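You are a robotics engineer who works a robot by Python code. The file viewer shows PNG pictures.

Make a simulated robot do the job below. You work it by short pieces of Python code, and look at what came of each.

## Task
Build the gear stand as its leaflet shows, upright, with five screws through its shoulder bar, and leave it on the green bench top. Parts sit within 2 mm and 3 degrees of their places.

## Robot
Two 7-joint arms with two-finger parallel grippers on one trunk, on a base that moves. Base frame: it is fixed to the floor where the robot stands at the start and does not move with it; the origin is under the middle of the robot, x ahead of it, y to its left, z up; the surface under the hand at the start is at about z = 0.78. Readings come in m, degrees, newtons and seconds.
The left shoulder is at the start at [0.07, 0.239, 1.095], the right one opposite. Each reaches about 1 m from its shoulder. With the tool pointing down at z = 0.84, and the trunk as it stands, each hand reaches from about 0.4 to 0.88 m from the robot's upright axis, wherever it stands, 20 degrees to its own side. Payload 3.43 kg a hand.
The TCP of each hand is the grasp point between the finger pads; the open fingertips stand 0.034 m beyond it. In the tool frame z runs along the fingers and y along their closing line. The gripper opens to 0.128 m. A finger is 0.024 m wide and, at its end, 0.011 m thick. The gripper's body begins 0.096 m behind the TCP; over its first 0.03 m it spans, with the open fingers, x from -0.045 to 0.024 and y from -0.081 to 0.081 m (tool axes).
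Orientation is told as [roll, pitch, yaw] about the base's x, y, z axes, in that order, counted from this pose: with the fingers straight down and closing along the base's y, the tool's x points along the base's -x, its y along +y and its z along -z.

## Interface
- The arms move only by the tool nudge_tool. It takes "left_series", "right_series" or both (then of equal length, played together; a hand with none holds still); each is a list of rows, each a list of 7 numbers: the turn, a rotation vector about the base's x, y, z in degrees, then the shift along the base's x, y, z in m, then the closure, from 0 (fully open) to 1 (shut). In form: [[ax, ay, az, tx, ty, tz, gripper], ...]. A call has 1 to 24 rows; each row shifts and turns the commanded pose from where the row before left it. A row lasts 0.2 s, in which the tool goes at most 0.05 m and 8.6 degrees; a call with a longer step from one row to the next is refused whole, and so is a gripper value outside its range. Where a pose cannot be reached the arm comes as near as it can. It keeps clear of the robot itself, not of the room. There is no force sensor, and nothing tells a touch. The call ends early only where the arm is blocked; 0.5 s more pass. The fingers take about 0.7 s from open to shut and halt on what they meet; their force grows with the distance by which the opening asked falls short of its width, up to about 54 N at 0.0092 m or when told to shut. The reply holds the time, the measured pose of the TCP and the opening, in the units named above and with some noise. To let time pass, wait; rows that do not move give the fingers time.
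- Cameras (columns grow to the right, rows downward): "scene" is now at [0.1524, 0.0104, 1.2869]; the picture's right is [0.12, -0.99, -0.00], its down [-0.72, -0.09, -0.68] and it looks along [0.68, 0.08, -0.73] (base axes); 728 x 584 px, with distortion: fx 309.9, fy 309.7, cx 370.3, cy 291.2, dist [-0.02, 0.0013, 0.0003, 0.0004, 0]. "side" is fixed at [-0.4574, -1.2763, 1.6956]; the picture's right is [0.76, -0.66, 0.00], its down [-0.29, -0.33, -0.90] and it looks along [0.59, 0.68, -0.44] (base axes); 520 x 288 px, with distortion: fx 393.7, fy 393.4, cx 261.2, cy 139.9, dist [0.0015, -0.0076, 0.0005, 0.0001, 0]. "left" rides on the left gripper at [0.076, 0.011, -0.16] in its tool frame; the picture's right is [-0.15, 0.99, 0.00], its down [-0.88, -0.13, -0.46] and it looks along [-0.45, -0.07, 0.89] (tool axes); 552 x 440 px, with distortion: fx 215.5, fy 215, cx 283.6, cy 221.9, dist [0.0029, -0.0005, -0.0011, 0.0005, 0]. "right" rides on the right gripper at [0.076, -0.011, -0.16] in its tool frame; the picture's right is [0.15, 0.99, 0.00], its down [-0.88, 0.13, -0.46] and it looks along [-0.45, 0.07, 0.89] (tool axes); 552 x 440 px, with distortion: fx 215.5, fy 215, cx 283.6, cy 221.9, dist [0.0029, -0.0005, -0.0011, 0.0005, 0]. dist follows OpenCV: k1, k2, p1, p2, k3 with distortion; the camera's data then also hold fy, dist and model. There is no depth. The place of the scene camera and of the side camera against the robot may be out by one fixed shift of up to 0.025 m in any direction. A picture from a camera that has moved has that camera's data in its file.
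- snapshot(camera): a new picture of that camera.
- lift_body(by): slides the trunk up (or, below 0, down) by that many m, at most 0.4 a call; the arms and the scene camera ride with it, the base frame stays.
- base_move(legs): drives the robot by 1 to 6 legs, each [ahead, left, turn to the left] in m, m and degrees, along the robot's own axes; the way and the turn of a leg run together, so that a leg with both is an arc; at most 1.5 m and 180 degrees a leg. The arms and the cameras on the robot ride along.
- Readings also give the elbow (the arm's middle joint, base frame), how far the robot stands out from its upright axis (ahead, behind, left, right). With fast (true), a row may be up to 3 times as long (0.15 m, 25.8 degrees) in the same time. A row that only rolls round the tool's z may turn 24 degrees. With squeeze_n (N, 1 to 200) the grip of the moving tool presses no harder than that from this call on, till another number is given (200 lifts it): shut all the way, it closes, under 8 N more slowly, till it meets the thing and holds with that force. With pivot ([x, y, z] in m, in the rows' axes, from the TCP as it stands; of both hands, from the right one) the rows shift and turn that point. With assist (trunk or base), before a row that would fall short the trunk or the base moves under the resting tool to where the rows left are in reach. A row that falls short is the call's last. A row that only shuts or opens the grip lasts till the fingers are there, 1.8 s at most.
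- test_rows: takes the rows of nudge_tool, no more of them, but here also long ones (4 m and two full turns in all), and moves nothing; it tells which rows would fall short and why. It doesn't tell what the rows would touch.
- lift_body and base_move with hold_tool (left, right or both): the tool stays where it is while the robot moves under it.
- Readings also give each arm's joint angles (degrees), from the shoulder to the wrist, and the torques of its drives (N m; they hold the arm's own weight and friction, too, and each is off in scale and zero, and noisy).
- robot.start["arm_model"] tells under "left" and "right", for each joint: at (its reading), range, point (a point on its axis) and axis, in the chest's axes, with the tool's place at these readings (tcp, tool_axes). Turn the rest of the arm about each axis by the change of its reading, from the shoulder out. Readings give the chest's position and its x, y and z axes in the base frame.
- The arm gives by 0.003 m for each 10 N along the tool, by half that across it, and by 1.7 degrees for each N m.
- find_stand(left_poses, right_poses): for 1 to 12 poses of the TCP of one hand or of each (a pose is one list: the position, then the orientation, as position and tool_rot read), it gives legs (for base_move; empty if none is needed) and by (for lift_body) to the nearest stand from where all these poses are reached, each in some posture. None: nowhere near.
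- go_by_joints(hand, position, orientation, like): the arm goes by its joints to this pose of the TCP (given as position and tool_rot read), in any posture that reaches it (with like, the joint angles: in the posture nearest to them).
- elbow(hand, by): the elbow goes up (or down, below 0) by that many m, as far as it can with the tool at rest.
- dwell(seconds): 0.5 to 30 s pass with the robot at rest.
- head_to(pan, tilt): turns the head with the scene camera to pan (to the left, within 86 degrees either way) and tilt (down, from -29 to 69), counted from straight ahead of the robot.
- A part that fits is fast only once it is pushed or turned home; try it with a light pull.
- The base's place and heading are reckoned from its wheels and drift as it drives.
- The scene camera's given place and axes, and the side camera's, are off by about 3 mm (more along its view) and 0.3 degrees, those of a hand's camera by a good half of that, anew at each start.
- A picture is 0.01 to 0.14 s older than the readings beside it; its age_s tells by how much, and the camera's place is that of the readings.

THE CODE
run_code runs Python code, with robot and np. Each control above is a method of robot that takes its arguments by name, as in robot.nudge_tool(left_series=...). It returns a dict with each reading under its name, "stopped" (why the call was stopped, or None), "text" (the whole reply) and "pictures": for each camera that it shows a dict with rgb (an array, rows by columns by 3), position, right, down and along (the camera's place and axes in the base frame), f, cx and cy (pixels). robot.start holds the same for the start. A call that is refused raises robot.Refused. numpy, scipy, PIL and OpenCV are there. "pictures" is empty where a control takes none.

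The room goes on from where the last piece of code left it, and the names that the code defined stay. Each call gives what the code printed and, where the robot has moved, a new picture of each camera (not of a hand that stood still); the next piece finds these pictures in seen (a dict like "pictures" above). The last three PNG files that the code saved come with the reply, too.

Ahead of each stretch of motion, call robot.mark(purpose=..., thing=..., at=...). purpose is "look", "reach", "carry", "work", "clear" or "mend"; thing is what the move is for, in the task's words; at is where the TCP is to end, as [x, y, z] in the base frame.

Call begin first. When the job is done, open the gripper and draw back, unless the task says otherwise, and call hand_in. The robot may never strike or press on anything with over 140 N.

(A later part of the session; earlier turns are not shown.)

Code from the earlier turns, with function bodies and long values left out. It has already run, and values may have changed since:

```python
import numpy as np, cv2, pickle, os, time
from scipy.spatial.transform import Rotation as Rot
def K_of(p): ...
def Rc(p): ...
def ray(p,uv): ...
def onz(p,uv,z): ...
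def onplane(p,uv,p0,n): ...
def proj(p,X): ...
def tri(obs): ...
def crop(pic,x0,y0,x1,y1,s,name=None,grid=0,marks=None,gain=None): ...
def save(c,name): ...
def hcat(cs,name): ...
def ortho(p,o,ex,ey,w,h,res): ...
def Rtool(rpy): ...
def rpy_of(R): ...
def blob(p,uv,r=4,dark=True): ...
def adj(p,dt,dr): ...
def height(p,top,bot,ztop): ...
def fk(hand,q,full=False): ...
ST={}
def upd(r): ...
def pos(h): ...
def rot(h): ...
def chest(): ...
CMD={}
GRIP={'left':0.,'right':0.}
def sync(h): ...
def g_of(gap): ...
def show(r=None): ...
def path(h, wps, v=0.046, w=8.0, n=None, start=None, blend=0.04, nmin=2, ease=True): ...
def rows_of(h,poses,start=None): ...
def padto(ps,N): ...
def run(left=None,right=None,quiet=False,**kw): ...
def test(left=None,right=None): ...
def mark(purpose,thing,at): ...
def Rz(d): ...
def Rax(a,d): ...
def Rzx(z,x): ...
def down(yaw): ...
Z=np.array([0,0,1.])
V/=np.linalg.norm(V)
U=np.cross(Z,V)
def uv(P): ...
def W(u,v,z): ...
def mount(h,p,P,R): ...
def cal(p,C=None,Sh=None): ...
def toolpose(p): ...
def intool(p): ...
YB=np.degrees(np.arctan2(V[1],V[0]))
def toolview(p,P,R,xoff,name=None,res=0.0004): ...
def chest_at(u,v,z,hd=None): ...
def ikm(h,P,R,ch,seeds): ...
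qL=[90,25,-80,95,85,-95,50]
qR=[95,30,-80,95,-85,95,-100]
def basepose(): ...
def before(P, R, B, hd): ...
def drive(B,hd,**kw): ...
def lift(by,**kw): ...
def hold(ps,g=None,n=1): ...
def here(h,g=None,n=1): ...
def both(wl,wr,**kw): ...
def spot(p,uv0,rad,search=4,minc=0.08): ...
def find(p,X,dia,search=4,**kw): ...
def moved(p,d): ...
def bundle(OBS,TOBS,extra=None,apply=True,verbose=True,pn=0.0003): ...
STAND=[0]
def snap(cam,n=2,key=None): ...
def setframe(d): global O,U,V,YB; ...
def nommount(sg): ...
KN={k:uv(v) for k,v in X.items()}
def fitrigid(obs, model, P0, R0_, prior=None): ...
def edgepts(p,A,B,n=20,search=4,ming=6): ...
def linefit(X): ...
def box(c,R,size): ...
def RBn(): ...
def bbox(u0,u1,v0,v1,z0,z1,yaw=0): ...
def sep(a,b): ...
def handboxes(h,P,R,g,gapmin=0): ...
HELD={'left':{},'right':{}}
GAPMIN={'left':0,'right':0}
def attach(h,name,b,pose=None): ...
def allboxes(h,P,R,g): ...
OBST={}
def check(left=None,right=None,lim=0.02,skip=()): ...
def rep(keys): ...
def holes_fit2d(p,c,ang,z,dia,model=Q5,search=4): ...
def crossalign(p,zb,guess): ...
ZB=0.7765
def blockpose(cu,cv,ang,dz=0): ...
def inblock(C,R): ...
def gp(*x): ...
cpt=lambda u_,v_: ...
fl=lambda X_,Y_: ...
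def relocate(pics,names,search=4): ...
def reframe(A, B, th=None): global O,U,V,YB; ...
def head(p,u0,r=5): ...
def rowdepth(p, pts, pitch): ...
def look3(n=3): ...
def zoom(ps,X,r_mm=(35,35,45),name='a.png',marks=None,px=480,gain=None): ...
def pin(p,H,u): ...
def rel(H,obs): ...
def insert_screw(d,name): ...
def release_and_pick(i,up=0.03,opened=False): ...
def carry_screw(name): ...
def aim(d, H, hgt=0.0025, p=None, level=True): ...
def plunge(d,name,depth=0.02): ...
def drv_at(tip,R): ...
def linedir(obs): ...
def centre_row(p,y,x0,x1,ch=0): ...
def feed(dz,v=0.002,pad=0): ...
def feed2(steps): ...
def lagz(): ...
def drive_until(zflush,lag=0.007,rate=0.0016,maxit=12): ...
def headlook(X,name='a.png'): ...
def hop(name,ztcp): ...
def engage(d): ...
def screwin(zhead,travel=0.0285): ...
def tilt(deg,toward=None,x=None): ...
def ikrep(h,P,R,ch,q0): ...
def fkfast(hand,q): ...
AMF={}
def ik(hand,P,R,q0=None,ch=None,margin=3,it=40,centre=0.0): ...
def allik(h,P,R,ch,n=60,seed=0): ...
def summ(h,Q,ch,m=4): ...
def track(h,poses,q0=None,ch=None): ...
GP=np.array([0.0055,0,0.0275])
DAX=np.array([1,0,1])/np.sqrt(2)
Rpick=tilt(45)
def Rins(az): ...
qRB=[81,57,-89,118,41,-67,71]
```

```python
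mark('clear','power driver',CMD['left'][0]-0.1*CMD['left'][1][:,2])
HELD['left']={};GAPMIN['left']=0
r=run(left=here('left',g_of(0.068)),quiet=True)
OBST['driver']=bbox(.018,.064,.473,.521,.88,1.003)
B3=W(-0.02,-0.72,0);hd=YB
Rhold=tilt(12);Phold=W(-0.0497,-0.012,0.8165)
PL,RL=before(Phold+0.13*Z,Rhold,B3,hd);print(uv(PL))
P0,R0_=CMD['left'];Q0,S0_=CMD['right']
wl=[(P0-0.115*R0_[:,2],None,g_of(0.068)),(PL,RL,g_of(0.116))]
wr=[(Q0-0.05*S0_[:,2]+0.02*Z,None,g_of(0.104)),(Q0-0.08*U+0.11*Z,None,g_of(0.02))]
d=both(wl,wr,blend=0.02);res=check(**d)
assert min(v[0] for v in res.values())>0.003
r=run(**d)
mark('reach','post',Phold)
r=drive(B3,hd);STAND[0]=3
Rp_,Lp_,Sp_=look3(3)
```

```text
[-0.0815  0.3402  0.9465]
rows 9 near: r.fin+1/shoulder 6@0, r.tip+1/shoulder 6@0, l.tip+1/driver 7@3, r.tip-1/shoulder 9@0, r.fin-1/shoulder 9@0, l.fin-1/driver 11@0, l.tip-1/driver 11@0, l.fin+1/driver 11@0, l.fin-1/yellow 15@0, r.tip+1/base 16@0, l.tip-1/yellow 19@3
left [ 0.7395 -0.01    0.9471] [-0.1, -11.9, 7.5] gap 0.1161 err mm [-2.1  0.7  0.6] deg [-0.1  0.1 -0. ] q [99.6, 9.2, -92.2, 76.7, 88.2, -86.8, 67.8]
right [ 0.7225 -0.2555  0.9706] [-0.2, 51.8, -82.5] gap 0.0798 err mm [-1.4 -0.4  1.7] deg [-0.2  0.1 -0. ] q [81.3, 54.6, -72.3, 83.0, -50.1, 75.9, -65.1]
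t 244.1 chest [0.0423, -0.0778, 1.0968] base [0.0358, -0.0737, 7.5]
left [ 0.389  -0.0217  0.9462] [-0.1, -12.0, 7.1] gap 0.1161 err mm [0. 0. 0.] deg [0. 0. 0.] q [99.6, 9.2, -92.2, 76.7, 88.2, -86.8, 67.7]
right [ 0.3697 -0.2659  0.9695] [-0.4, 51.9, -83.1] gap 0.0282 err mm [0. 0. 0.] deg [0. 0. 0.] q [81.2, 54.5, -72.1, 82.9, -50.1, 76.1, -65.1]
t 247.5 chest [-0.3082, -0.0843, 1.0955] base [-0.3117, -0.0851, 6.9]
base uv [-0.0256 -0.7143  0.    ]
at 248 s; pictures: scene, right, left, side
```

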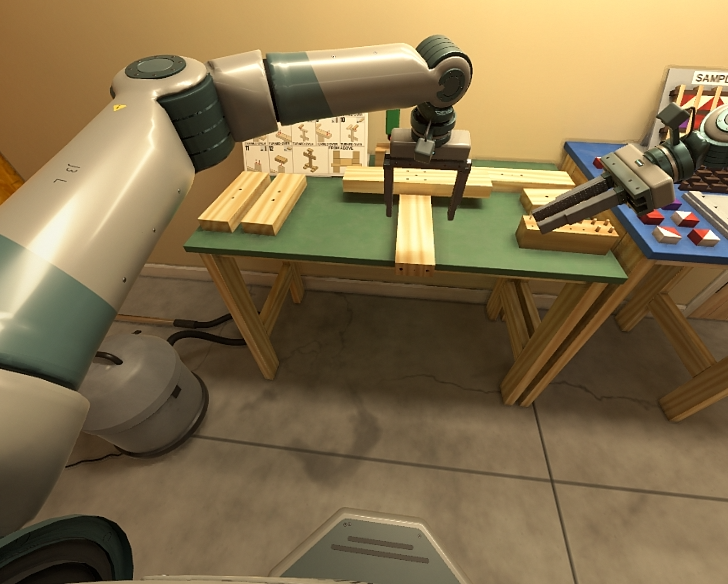

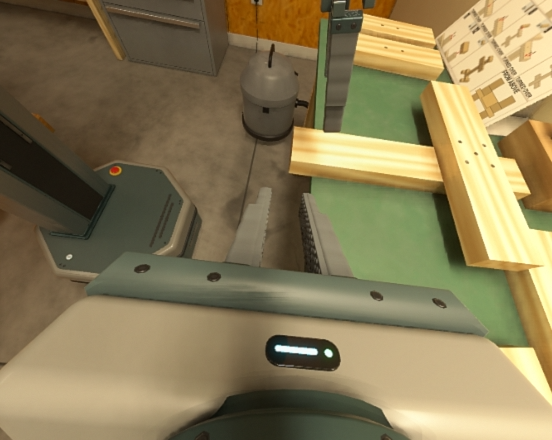

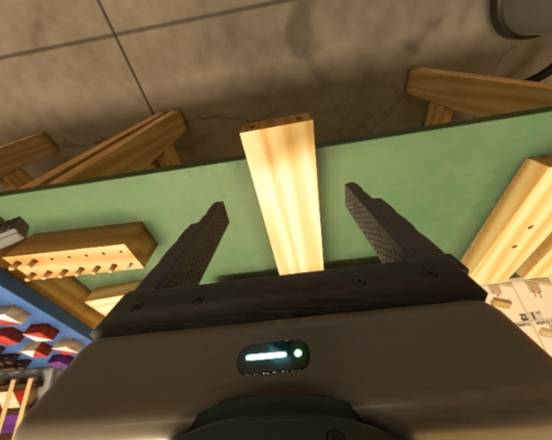

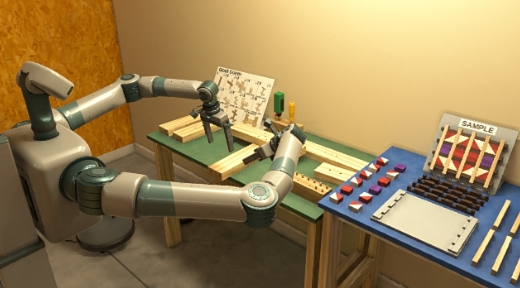

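```python
def postline(p,u0,ang,va,vb,vend,search=5,z=.8142):
    o=[]
    for du in(.0445,-.0445):
        f=lambda v:W(u0+du+(v-vend)*np.tan(np.radians(ang)),v,z)
        e=edgepts(p,f(va),f(vb),24,search);c,d,s_=linefit(uv(onz(p,e,z)));d=d*np.sign(d[1]);o.append((c,d,len(e)))
    e=edgepts(p,W(u0-.035,vend,z),W(u0+.035,vend,z),12,search);ve=np.median(uv(onz(p,e,z))[:,1])
    us=[c[0]+(ve-c[1])*d[0]/d[1] for c,d,_ in o];an=[np.degrees(np.arctan2(d[0],d[1])) for c,d,_ in o]
    print(p['cam'],'post end u',np.mean(us).round(4),'v',ve.round(4),'width',(us[0]-us[1]).round(4),'ang',np.round(an,2),[x[2] for x in o]);return np.mean(us),ve,np.mean(an)
def benchline(p,ua,ub,search=5):
    e=edgepts(p,W(ua,0,ZB),W(ub,0,ZB),40,search);c,d,s_=linefit(uv(onz(p,e,ZB)));d=d*np.sign(d[0])
    print(p['cam'],'bench edge v at u=0',(c[1]-c[0]*d[1]/d[0]).round(4),'ang',np.degrees(-np.arctan2(d[1],d[0])).round(2),len(e),s_);return c[1]-c[0]*d[1]/d[0],np.degrees(-np.arctan2(d[1],d[0]))
a=postline(Lp_,-0.0502,.92,-0.04,0.16,-0.0525);postline(Sp_,-0.0502,.92,-0.04,0.16,-0.0525,3);benchline(Lp_,-.4,.3);benchline(Sp_,-.5,.5,2)
for n in['foot1a','foot1b','foot2b']: print(KN[n],[(p['cam'],uv(onz(p,u,.814))[:2]) for p in(Sp_,Lp_) for u in[find(p,W(*KN[n]),.008)] if u is not None])
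hcat([crop(Lp_,230,100,330,150,7,grid=10),crop(Sp_,385,250,445,290,9,grid=10)],'a.png')
```

```text
left post end u -0.05 v -0.0498 width 0.0894 ang [0.79 0.74] [24, 24]
scene post end u -0.0519 v -0.0512 width 0.0896 ang [0.65 0.76] [24, 24]
left bench edge v at u=0 -0.0012 ang -0.18 37 2.9693809833539077e-05
scene bench edge v at u=0 -0.003 ang -0.25 36 0.00019245695909144423
[0.3546 0.2276 0.814 ] [('scene', array([0.3525, 0.2286])), ('left', array([0.3548, 0.23  ]))]
[0.3573 0.1797 0.814 ] [('scene', array([0.3549, 0.1814])), ('left', array([0.3574, 0.1823]))]
[0.4799 0.1809 0.814 ] [('scene', array([0.4777, 0.1826]))]
at 248 s; pictures: a.png
```

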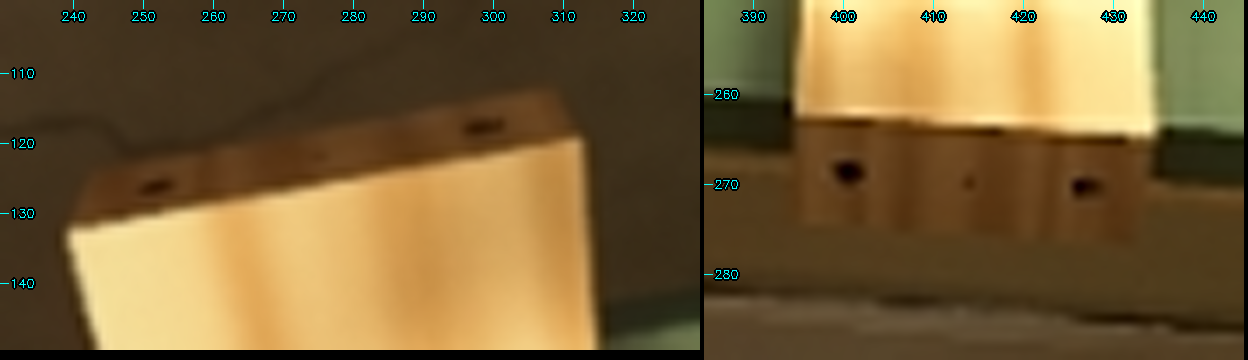

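```python
import glob
import inspect
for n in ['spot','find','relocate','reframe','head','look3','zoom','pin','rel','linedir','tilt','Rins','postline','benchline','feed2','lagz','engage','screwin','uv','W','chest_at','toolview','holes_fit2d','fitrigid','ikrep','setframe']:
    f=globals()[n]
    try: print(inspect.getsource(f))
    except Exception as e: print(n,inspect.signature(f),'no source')
show()
```

```text
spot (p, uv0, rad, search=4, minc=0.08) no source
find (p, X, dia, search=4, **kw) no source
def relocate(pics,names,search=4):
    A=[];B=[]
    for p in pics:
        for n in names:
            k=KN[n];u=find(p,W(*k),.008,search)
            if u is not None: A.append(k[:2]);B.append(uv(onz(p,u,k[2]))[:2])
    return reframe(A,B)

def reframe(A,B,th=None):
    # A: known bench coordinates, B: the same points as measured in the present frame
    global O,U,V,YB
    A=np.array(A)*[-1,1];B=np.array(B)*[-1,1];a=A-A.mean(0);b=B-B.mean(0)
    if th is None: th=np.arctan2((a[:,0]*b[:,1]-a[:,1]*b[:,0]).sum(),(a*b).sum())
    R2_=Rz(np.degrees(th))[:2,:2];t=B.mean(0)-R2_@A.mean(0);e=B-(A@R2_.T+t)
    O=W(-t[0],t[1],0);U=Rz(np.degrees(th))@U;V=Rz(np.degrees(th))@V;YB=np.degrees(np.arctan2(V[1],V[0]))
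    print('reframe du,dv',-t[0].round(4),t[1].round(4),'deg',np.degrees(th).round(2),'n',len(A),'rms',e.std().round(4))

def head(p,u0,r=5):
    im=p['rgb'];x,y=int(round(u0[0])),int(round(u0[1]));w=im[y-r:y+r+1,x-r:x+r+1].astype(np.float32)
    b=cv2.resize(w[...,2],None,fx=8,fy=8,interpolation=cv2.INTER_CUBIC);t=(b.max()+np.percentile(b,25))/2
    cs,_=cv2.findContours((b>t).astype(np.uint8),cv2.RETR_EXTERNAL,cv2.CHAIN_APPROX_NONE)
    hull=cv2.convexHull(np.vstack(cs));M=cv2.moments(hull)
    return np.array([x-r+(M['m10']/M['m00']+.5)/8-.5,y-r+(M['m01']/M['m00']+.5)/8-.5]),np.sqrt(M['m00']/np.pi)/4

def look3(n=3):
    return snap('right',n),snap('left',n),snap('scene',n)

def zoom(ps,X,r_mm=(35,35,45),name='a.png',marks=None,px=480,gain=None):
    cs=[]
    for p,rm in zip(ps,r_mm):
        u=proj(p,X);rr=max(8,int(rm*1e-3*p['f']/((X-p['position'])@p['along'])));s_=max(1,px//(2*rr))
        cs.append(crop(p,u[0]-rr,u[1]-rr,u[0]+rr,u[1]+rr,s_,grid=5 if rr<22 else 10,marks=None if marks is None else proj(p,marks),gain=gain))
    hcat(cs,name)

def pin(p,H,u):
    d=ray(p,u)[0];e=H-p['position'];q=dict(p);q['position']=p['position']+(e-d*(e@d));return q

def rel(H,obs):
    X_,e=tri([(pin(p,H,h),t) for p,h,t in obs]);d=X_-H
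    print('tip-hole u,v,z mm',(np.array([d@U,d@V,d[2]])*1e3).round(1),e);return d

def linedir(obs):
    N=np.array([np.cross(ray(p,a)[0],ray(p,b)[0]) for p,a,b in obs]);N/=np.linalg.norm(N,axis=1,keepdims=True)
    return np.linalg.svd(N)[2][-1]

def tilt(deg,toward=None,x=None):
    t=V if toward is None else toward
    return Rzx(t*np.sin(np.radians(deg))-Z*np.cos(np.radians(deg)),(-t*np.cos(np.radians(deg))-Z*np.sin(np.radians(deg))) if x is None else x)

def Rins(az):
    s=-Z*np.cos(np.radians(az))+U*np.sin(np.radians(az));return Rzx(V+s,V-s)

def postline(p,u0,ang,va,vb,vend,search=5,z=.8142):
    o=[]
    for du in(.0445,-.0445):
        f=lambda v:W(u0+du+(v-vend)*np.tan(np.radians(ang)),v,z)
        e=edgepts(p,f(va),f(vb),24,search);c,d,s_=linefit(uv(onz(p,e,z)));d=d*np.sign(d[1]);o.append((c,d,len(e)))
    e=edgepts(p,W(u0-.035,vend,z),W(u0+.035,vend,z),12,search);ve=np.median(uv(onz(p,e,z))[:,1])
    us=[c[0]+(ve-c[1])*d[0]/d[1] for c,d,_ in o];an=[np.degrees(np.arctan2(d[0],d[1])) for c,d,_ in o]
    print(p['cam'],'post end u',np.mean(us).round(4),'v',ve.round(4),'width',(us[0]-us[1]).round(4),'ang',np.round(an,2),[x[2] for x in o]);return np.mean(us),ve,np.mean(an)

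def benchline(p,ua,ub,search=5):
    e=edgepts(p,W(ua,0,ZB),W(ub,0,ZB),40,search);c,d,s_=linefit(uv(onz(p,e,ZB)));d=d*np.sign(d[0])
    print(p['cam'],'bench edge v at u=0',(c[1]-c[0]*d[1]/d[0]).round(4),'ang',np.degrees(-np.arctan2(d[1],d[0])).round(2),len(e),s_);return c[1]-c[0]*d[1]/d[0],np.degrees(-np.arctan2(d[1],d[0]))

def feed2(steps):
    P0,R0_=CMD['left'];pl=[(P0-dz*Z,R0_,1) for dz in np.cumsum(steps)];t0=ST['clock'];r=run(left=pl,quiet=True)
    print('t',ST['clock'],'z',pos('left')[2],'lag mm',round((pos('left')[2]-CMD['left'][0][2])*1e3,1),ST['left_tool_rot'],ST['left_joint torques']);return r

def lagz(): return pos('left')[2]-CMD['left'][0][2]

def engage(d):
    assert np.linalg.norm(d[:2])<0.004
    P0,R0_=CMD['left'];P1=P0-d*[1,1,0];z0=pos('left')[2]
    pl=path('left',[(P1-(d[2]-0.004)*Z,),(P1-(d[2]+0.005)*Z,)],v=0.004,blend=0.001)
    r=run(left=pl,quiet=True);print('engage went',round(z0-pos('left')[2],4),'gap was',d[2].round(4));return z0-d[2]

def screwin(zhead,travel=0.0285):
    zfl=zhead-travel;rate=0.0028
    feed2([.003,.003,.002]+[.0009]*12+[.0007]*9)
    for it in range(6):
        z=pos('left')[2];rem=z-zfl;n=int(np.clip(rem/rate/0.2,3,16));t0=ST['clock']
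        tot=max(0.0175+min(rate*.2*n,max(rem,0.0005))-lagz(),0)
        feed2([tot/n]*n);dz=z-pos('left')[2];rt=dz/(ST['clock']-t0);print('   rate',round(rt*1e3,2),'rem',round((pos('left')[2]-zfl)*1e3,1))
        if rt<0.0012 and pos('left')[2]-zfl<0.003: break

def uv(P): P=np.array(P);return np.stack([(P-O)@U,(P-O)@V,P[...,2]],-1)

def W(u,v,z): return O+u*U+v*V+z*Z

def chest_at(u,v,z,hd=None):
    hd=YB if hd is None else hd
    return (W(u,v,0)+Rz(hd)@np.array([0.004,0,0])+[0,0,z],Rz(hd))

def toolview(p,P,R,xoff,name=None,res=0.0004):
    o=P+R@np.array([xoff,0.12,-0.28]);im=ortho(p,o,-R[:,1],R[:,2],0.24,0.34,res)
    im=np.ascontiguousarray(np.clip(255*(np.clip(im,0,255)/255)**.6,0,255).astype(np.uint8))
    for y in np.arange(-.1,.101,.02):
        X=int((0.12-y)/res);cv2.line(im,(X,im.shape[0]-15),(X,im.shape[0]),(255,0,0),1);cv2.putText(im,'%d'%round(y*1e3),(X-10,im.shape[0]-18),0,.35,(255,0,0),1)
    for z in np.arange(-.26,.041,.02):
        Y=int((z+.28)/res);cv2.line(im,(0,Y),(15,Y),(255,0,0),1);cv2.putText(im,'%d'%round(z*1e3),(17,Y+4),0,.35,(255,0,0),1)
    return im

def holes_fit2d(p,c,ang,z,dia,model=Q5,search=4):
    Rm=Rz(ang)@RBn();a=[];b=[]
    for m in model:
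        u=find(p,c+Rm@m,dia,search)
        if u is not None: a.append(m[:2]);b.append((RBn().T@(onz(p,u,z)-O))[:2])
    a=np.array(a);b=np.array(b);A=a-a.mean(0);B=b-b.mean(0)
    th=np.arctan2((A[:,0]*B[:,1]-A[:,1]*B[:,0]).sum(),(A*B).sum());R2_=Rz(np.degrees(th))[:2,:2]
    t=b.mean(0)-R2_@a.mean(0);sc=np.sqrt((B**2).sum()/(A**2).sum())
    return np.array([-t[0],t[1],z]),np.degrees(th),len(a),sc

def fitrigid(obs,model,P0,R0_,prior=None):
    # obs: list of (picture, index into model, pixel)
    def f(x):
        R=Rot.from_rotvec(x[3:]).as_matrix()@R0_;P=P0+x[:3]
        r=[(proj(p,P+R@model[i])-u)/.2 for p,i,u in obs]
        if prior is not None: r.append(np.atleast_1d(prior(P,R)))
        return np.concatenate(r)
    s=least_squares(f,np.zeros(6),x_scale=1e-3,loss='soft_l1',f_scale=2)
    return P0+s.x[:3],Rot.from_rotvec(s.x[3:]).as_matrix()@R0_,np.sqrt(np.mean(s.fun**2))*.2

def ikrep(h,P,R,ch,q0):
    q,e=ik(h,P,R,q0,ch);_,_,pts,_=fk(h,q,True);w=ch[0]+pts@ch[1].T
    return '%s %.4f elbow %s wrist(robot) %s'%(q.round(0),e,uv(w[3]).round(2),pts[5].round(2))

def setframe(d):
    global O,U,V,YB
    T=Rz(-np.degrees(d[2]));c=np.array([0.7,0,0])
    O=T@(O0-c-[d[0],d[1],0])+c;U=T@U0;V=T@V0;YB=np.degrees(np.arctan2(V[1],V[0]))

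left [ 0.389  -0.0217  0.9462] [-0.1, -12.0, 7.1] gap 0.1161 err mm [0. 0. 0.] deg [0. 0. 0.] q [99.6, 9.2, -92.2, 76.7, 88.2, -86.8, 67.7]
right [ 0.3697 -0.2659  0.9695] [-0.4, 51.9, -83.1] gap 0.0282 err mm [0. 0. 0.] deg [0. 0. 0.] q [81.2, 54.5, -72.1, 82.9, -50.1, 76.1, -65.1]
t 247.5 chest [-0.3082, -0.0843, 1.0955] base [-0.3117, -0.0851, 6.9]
at 248 s; pictures: none, as the robot has not moved
```

```python
print(sorted(glob.glob('*.png')))
pr,pl_,ps=look3(3);pd=snap('side',2)
crop(ps,0,0,728,584,2,'a.png',grid=50)
hcat([crop(pl_,0,0,552,440,1.5,grid=50),crop(pr,0,0,552,440,1.5,grid=50)],'b.png')
crop(pd,0,0,520,288,2,'c.png')
print(ST.keys()); print(AMF['right']['rg'],AMF['left']['rg'])
```

```text
['a.png', 'b.png', 'c.png']
dict_keys(['stopped', 'clock', 'left_position', 'left_tool_rot', 'left_finger_gap', 'left_joint angles', 'left_joint torques', 'left_elbow', 'right_position', 'right_tool_rot', 'right_finger_gap', 'right_joint angles', 'right_joint torques', 'right_elbow', 'trunk travel left (down, up)', 'robot x, y, heading', 'stands out', 'chest position', 'chest axes', 'head pan, tilt', 'arm_model', "left joints allow a turn about the tool's z of", "right joints allow a turn about the tool's z of"])
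[[ -66.  170.]
 [ -23.  147.]
 [-147.  147.]
 [   2.  144.]
 [-164.  164.]
 [-115.  115.]
 [-172.  172.]] [[ -66.  170.]
 [ -23.  147.]
 [-147.  147.]
 [   2.  144.]
 [-164.  164.]
 [-115.  115.]
 [-172.  172.]]
at 248 s; pictures: a.png, b.png, c.png
```

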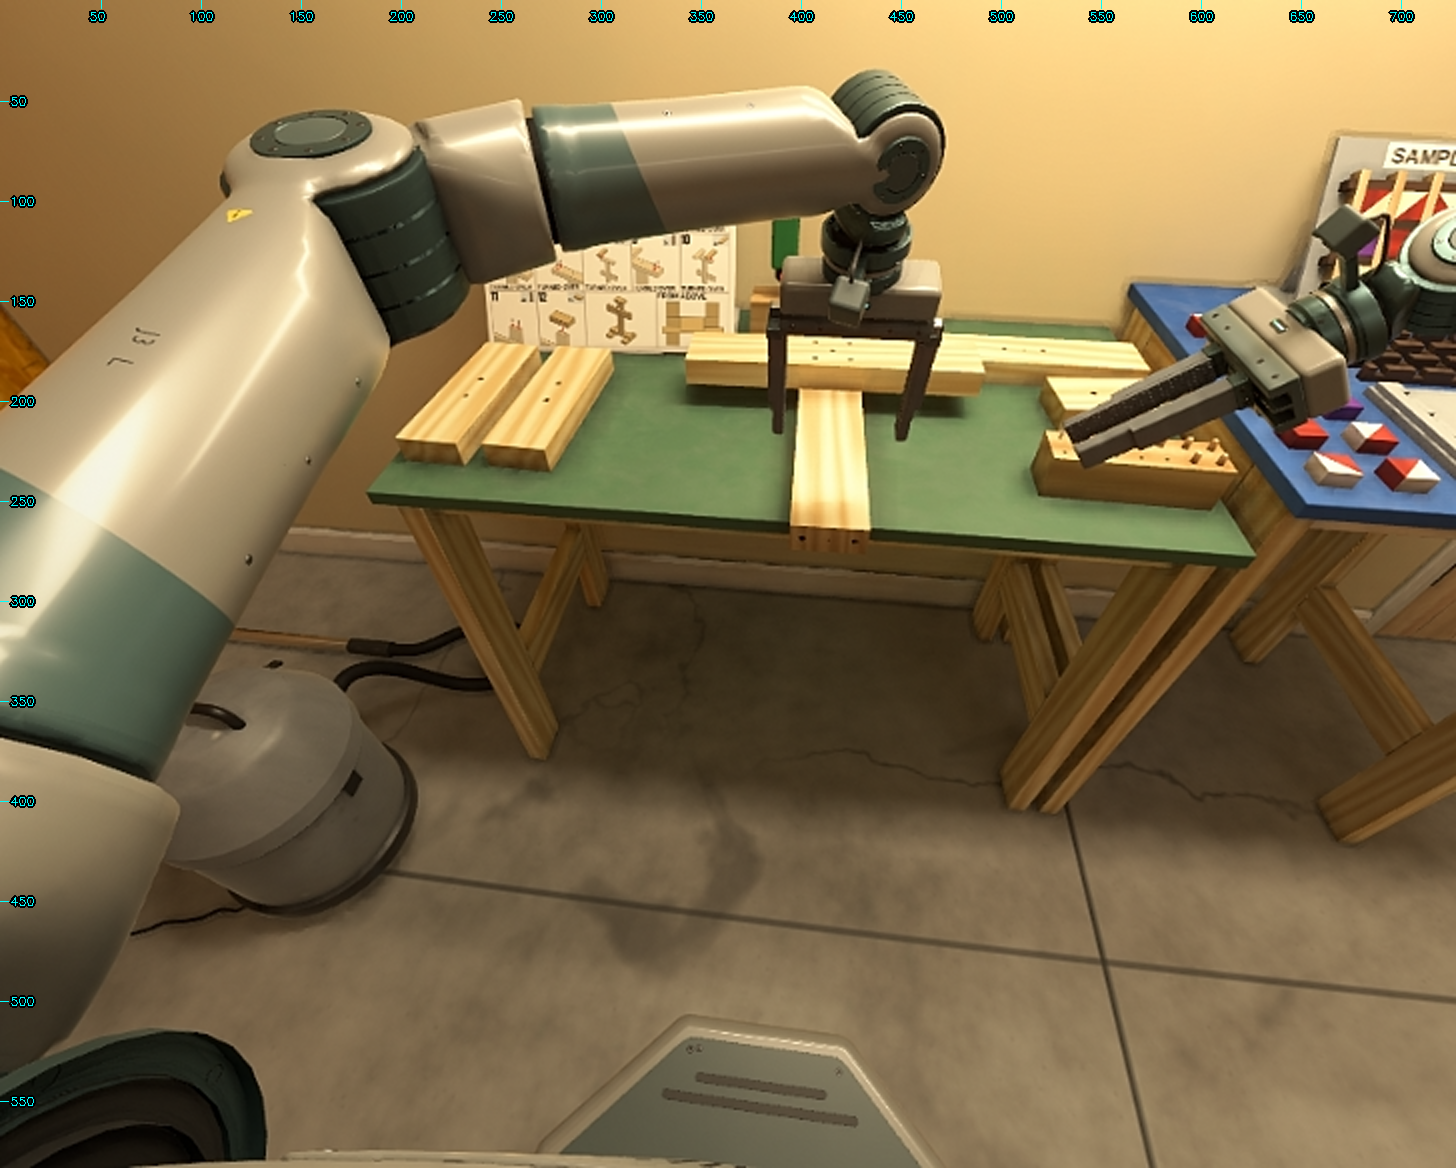

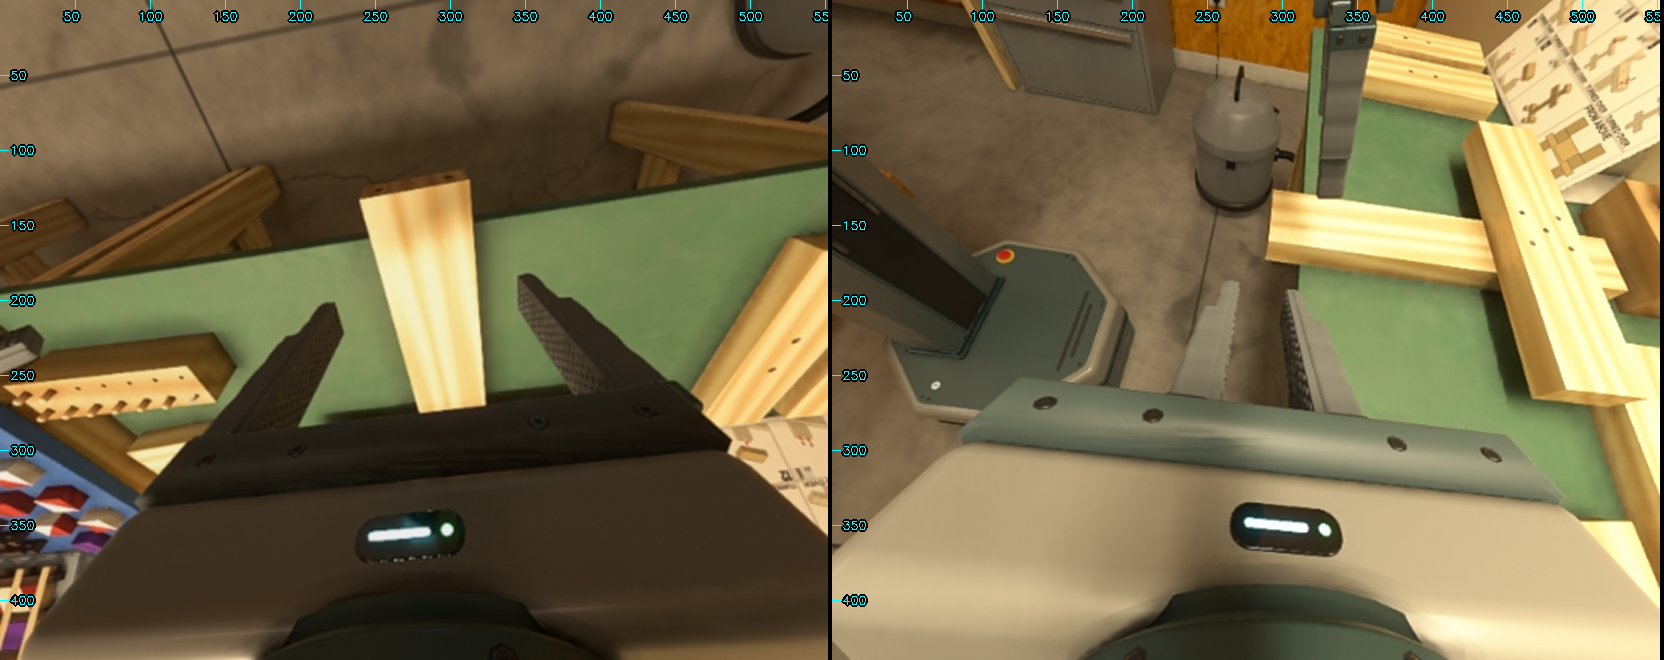

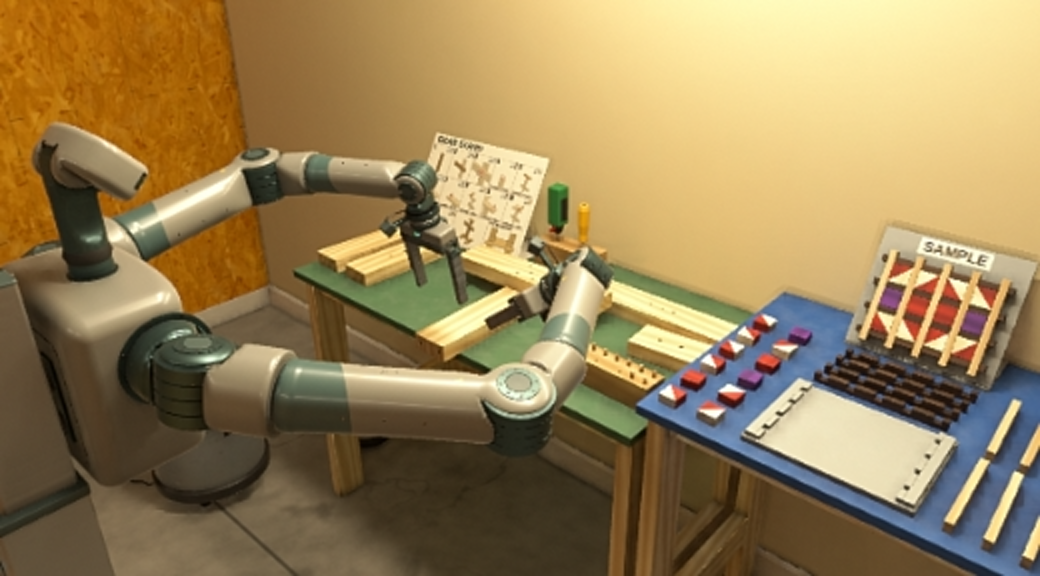

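```python
print(Phold,uv(Phold),rpy_of(Rhold),GP,DAX,rpy_of(Rpick),qRB)
ch=chest()
Ri=Rins(80)
Hl=W(-0.02,-0.05,0.7955)
Pp=W(-0.362,0.121,0.8455)-Rpick@GP
Pi=Hl-0.03*V-Ri@GP
for nm,q0 in(('A',ST['right_joint angles']),('B',[83,50,-90,90,51,-55,55])):
    print(nm)
    st=(pos('right'),rot('right'),0.8) if nm=='A' else (Pp+0.1*Z,Rpick,.8)
    if nm=='B': q0,e=ik('right',st[0],st[1],q0);print(q0.round(0),e)
    p1=path('right',[(Pp+0.06*Z,Rpick),(Pp,)],start=st)
    Q=track('right',p1,q0)
    p2=path('right',[(Pp+0.06*Z,),(Pi-0.05*V+0.08*Z,Ri),(Pi-0.02*V,),(Pi,)],start=p1[-1])
    Q=track('right',p2,Q[-1])
print({k:v for k,v in KN.items()})
```

```text
[ 0.3882 -0.0226  0.8165] [-0.0497 -0.012   0.8165] [  0.     -12.       7.0701] [0.0055 0.     0.0275] [0.7071 0.     0.7071] [ -0.     -45.       7.0701] [81, 57, -89, 118, 41, -67, 71]
A
right max err 0.0001 at 18 end [  84.   48.  -90.   89. -129.   54. -126.] min [  82.   45.  -90.   76. -129.   54. -128.] max [ 91.  53. -72.  89. -52.  84. -67.] step 5.0
right max err 0.3910 at 11 end [  65.   54.  -85.  123. -161.   41. -169.] min [   6.   43.  -95.   89. -161.   41. -169.] max [  89.   60.  -13.  137. -126.   68. -126.] step 47.0
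B
[ 92.  48. -87.  89.  59. -62.  49.] 9.964316590359083e-06
right max err 0.0001 at 3 end [ 84.  48. -90.  89.  51. -54.  54.] min [ 84.  48. -90.  89.  51. -60.  50.] max [ 91.  48. -88.  89.  58. -54.  54.] step 3.0
right max err 0.0002 at 21 end [  74.   37. -117.  116.  -45.  -46.   21.] min [  74.   37. -118.   89.  -45.  -61.   14.] max [ 88.  51. -89. 131.  53. -46.  54.] step 8.0
{'post_NR': array([-0.2661,  0.0628,  0.8144]), 'post_FR': array([-0.2635,  0.1522,  0.8143]), 'hFR': array([0.0554, 0.1194, 0.8141]), 'hFL': array([0.1052, 0.1176, 0.8151]), 'hNR': array([0.0532, 0.0696, 0.8143]), 'cap1': array([-0.475 ,  0.286 ,  0.8128]), 'cap2': array([-0.4251,  0.2819,  0.8128]), 'base1': array([-0.3805,  0.4062,  0.8133]), 'base2': array([-0.3204,  0.4065,  0.8134]), 'foot1a': array([0.3546, 0.2276, 0.814 ]), 'foot1FR': array([0.3042, 0.34  , 0.8151]), 'capNL': array([-0.3747,  0.2334,  0.8121]), 'capFL': array([-0.3666,  0.3216,  0.8131]), 'hC': array([0.0793, 0.0937, 0.8135]), 'hNL': array([0.1034, 0.0677, 0.8131]), 'basec': array([-0.3507,  0.4062,  0.8131]), 'p0': array([-0.0225,  0.3187,  0.8138]), 's0': array([-0.3007,  0.5065,  0.8131]), 'p1': array([-0.0725,  0.3189,  0.8139]), 's1': array([-0.301 ,  0.5565,  0.813 ]), 'p2': array([-0.0477,  0.2937,  0.8136]), 's2': array([-0.3258,  0.5312,  0.8131]), 'p3': array([-0.0227,  0.2686,  0.8139]), 's3': array([-0.3509,  0.5062,  0.813 ]), 'p4': array([-0.0728,  0.2688,  0.8146]), 's4': array([-0.3512,  0.5565,  0.8123]), 'foot1b': array([0.3573, 0.1797, 0.814 ]), 'foot2a': array([0.4775, 0.229 , 0.814 ]), 'foot2b': array([0.4799, 0.1809, 0.814 ]), 'b0': array([-0.0196,  0.2655,  0.852 ]), 'b1': array([-0.019 ,  0.3155,  0.852 ]), 'b2': array([-0.0443,  0.2908,  0.852 ]), 'b3': array([-0.0696,  0.2661,  0.852 ]),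 'b4': array([-0.069 ,  0.3161,  0.852 ])}
at 248 s; pictures: none, as the robot has not moved
```

```python
print(OBST['post']() if callable(OBST['post']) else OBST['post'])
u0,ve,an=postline(pl_,-0.05,0.76,-0.04,0.14,-0.05)
u0s,ves,ans=postline(ps,-0.05,0.76,-0.04,0.2,-0.05)
pl=path('left',[(Phold,Rhold)],v=0.04)
check(left=pl,lim=0.012)
Ph0=W(-0.362,0.121,0.8455)-Rpick@GP+0.09*Z-0.02*V
qB,e=ik('right',Ph0,Rpick,[83,50,-90,90,51,-55,55]);print(qB,e)
qa=np.array(ST['right_joint angles']);c,A=chest();sw=[]
for t in np.linspace(0,1,15)[1:]:
    p,r,_,_=fkfast('right',qa+t*(qB-qa));sw.append((c+A@p,A@r,0.78));print(uv(sw[-1][0]).round(3),end=' ')
check(right=sw,lim=0.08)
```

```text
(array([0.5881, 0.007 , 0.7953]), array([[ 0.1378,  0.9905,  0.    ],
       [-0.9905,  0.1378,  0.    ],
       [ 0.    ,  0.    ,  1.    ]]), array([0.0445, 0.242 , 0.0187]))
left post end u -0.05 v -0.0498 width 0.0895 ang [0.72 0.75] [24, 24]
scene post end u -0.052 v -0.0512 width 0.0896 ang [0.72 0.8 ] [24, 24]
rows 6 near: l.tip+1/bench 7@5, l.tip-1/bench 7@5, l.tip+1/post 12@3
[ 91.4542  49.8962 -87.5794  93.8295  57.5059 -62.2274  51.4128] 4.151583985382177e-06
[-0.258 -0.044  1.008] [-0.236 -0.023  1.046] [-0.225  0.001  1.082] [-0.222  0.026  1.113] [-0.228  0.052  1.137] [-0.24   0.078  1.152] [-0.257  0.103  1.156] [-0.276  0.124  1.149] [-0.295  0.14   1.131] [-0.314  0.149  1.104] [-0.331  0.148  1.071] [-0.344  0.138  1.033] [-0.354  0.117  0.995] [-0.362  0.085  0.959] rows 14 near: l.fin-1/r.tip-1 63@2, l.body/r.tip-1 68@3, l.fin-1/r.tip+1 72@3
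at 248 s; pictures: none, as the robot has not moved
```

```python
Rhold=Rz(0.74)@tilt(12)
mark('reach','post (to steady it)',Phold)
pl=hold(path('left',[(Phold,Rhold)],v=0.04),1,1)
run(left=pl);GAPMIN['left']=0.089
mark('reach','dowel',Ph0+[0,0,-0.09]+0.02*V)
r=upd(robot.go_by_joints(hand='right',position=[float(x) for x in Ph0],orientation=[float(x) for x in rpy_of(Rpick)],like=[float(x) for x in qB]))
print(r['text'][:300]);CMD['right']=(Ph0,Rpick);show(r)
pr,pl_,ps=look3(4)
zoom((pr,ps),W(-0.42,0.11,0.84),(130,130),px=800)
```

```text
left [ 0.3884 -0.0243  0.8186] [0.0, -11.7, 7.6] gap 0.0888 err mm [ 0.2 -1.7  2.1] deg [-0.   0.3 -0.2] q [89.7, 9.0, -97.2, 77.4, 79.9, -78.7, 70.9]
right [ 0.3698 -0.2661  0.9692] [-0.8, 52.1, -83.2] gap 0.0197 err mm [ 0.1 -0.2 -0.3] deg [0.2 0.3 0.2] q [80.9, 54.5, -72.1, 82.8, -50.0, 76.0, -65.4]
t 250.2 chest [-0.3078, -0.0831, 1.0999] base [-0.3117, -0.0851, 6.9]
clock: 254.6
left_position: [0.3883, -0.0242, 0.8187]
left_tool_rot: [0.1, -11.7, 7.7]
left_finger_gap: 0.0888
left_joint angles: [89.7, 8.9, -97.2, 77.3, 80.0, -78.8, 70.9]
left_joint torques: [30.48, 2.73, 13.41, 0.96, -0.49, 1.03, -0.27]
left_elbow: [0.1475, 0.2492, 1.0933]
right_position: [0.524
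left [ 0.3883 -0.0242  0.8187] [0.1, -11.7, 7.7] gap 0.0888 err mm [ 0.1 -1.6  2.2] deg [ 0.1  0.3 -0.1] q [89.7, 8.9, -97.2, 77.3, 80.0, -78.8, 70.9]
right [ 0.5243 -0.3216  0.9582] [0.3, -44.9, 6.9] gap 0.0197 err mm [ 1.  -1.1 -0.6] deg [0.2 0.1 0. ] q [89.6, 50.4, -84.8, 94.9, 56.6, -63.5, 51.2]
t 254.6 chest [-0.3081, -0.0829, 1.1001] base [-0.3117, -0.0851, 6.9]
at 255 s; pictures: scene, right, left, side, a.png
```

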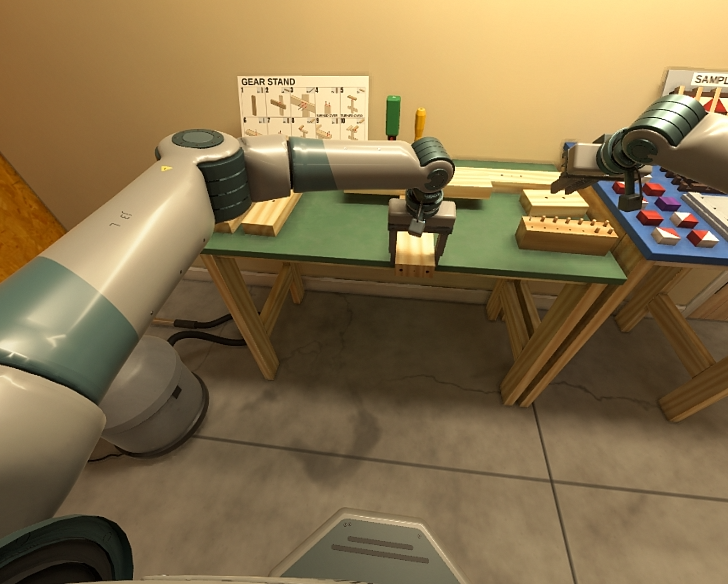

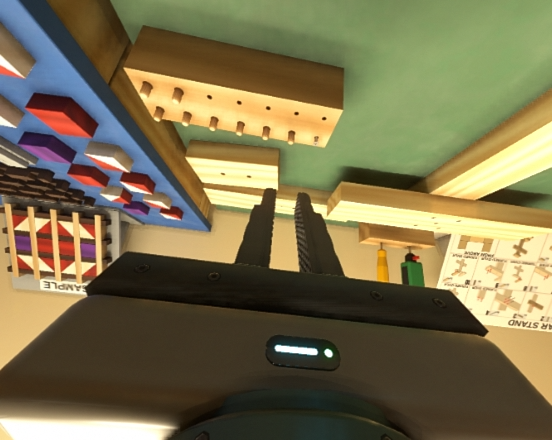

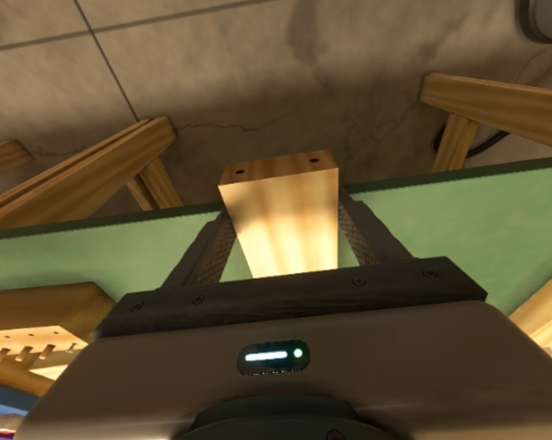

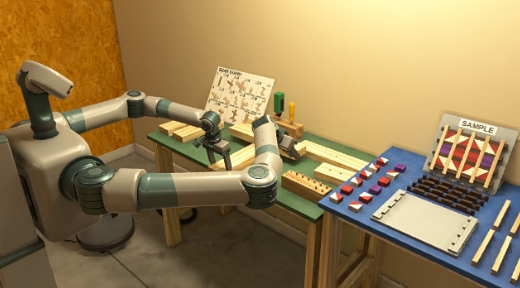

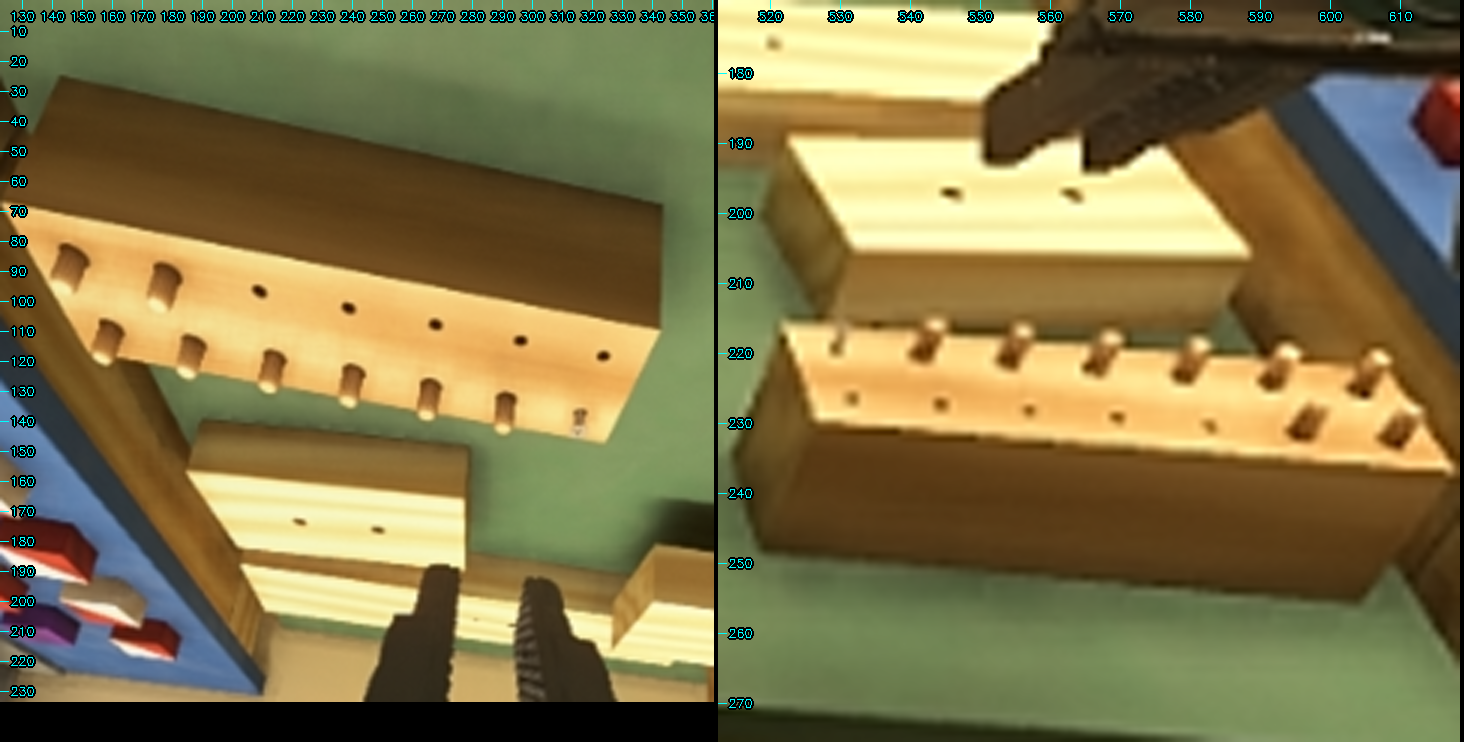

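```python
print(GRIP)
hr=[(209.3,96.3),(238.7,101.8),(267.7,107.3),(296,112.7),(323.5,117.8)][::-1]
hs=[(531.6,226.4),(544.3,227.3),(556.9,228.2),(569.5,229.1),(582.7,230.4)]
HR=[spot(pr,np.array(h),2.2,2) for h in hr];HS=[spot(ps,np.array(h),1.1,2) for h in hs]
print(HR,HS)
for a,b in zip(HR,HS):
    X,e=tri([(pr,a),(ps,b)]);print(uv(X).round(4),e)
for z in(0.834,0.836,0.838):
    P=uv(onz(pr,np.array(HR),z));print(z,P[:,:2].round(4).tolist(),np.linalg.norm(P[0]-P[-1])/4)
crop(pr,250,105,335,155,12,'a.png',grid=5)
```

```text
{'left': 1, 'right': 0.84375}
[array([323.6343, 118.1856]), array([296.0771, 113.0973]), array([267.7347, 107.7051]), array([238.7784, 102.304 ]), array([209.0592,  96.6576])] [array([531.5193, 226.4807]), array([544.477 , 227.4667]), array([556.9619, 228.2588]), array([569.6116, 229.2927]), array([582.7974, 230.4318])]
[-0.3335  0.0975  0.8353] [array([-0.2 , -1.88]), array([-0.17, -0.73])]
[-0.3636  0.096   0.8359] [array([-0.41, -2.07]), array([-0.24, -0.77])]
[-0.3936  0.0964  0.8352] [array([-0.53, -1.67]), array([-0.26, -0.61])]
[-0.4241  0.097   0.834 ] [array([-0.76, -1.6 ]), array([-0.33, -0.56])]
[-0.4549  0.0966  0.8334] [array([-1.24, -1.76]), array([-0.51, -0.58])]
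0.834 [[-0.3323, 0.1012], [-0.3626, 0.1005], [-0.3931, 0.0996], [-0.4235, 0.0988], [-0.4539, 0.098]] 0.030413464421098508
0.836 [[-0.3327, 0.0992], [-0.3627, 0.0985], [-0.3929, 0.0976], [-0.4229, 0.0968], [-0.453, 0.096]] 0.030081231065369442
0.838 [[-0.3332, 0.0972], [-0.3629, 0.0965], [-0.3927, 0.0956], [-0.4224, 0.0949], [-0.4522, 0.094]] 0.0297489977096403
at 255 s; pictures: a.png
```

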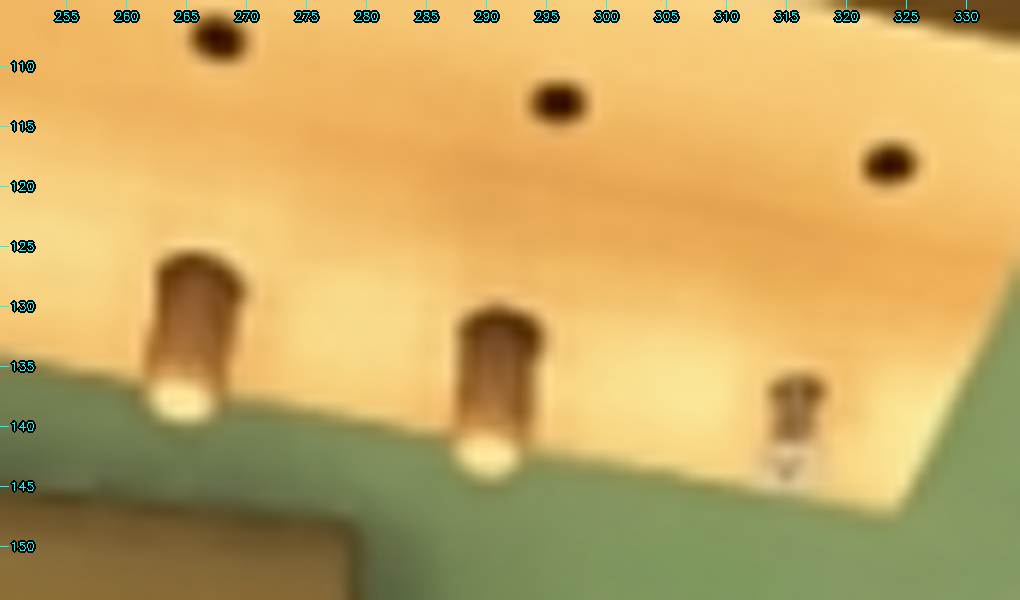

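```python
ZH=0.8365
b=uv(onz(pr,np.array([291.3,132.4]),ZH));print(b)
for z in(.848,.849,.85,.851):print(z,uv(onz(pr,np.array([290.1,142.4]),z)))
P5=uv(onz(pr,np.array(HR),ZH));d=(P5[0]-P5[-1]);d/=np.linalg.norm(d);n=np.array([-d[1],d[0],0])
c=P5.mean(0);DW={('f',i):c+d*(2-i)*0.03+n*0.03 for i in range(7)};DW.update({('n',i):c+d*(2-i)*0.03 for i in(5,6)})
print({k:v.round(4) for k,v in DW.items()})
OBST['holder']=lambda:bbox(-.53,-.315,.081,.146,ZB,ZH,1.5)
def dowbox(k,top=.85): return lambda:box(W(DW[k][0],DW[k][1],(ZH+top)/2),RBn(),[.008,.008,top-ZH])
for k in DW: OBST['dw%s%d'%k]=dowbox(k)
def dowpose(k,zc=0.0012):
    return W(DW[k][0],DW[k][1],ZH+zc+0.0092)-Rpick@GP
Pp=dowpose(('f',1))
pl=path('right',[(Pp+0.025*Z-0.004*V,),(Pp,)],v=0.03,blend=0.015)
check(right=pl,lim=0.01)
```

```text
[-0.3638  0.1275  0.8365]
0.848 [-0.3636  0.131   0.848 ]
0.849 [-0.3637  0.1297  0.849 ]
0.85 [-0.3638  0.1284  0.85  ]
0.851 [-0.3639  0.1272  0.851 ]
{('f', 0): array([-0.3336,  0.1287,  0.8365]), ('f', 1): array([-0.3636,  0.1279,  0.8365]), ('f', 2): array([-0.3936,  0.1271,  0.8365]), ('f', 3): array([-0.4236,  0.1263,  0.8365]), ('f', 4): array([-0.4536,  0.1255,  0.8365]), ('f', 5): array([-0.4836,  0.1247,  0.8365]), ('f', 6): array([-0.5136,  0.1239,  0.8365]), ('n', 5): array([-0.4828,  0.0947,  0.8365]), ('n', 6): array([-0.5128,  0.0939,  0.8365])}
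rows 6 near: r.tip+1/holder 1@5, r.tip-1/holder 1@5, r.tip+1/dwf0 5@4, r.tip-1/dwf2 5@4, r.tip-1/dwf1 6@4, r.tip+1/dwf1 6@4
at 255 s; pictures: none, as the robot has not moved
```

```python
mark('reach','dowel',Pp)
run(right=pl)
pr,pl_,ps=look3(4)
X=W(*DW['f',1])
def corners(h,p=None):
    P,R=toolpose(p) if p is not None else (pos(h),rot(h));g=ST[h+'_finger_gap']/2
    return np.array([P+R@[sx*.012,sy*g,.034] for sx in(1,-1) for sy in(1,-1)])
zoom((pr,ps),X+0.01*Z,(35,45),px=700,marks=np.vstack([corners('right',pr),X,X+0.014*Z]))
```

```text
left [ 0.3883 -0.0239  0.8187] [0.0, -11.7, 7.7] gap 0.0888 err mm [ 0.1 -1.3  2.2] deg [-0.   0.3 -0.1] q [90.1, 9.0, -97.0, 77.4, 80.4, -79.1, 70.7]
right [ 0.5497 -0.3186  0.8716] [0.2, -45.0, 7.0] gap 0.0197 err mm [-0.5  0.2  1.4] deg [0.1 0.  0.1] q [83.4, 47.5, -87.7, 88.3, 51.4, -55.1, 52.4]
t 256.4 chest [-0.3084, -0.0832, 1.0948] base [-0.3117, -0.0851, 6.9]
at 256 s; pictures: scene, right, side, a.png
```

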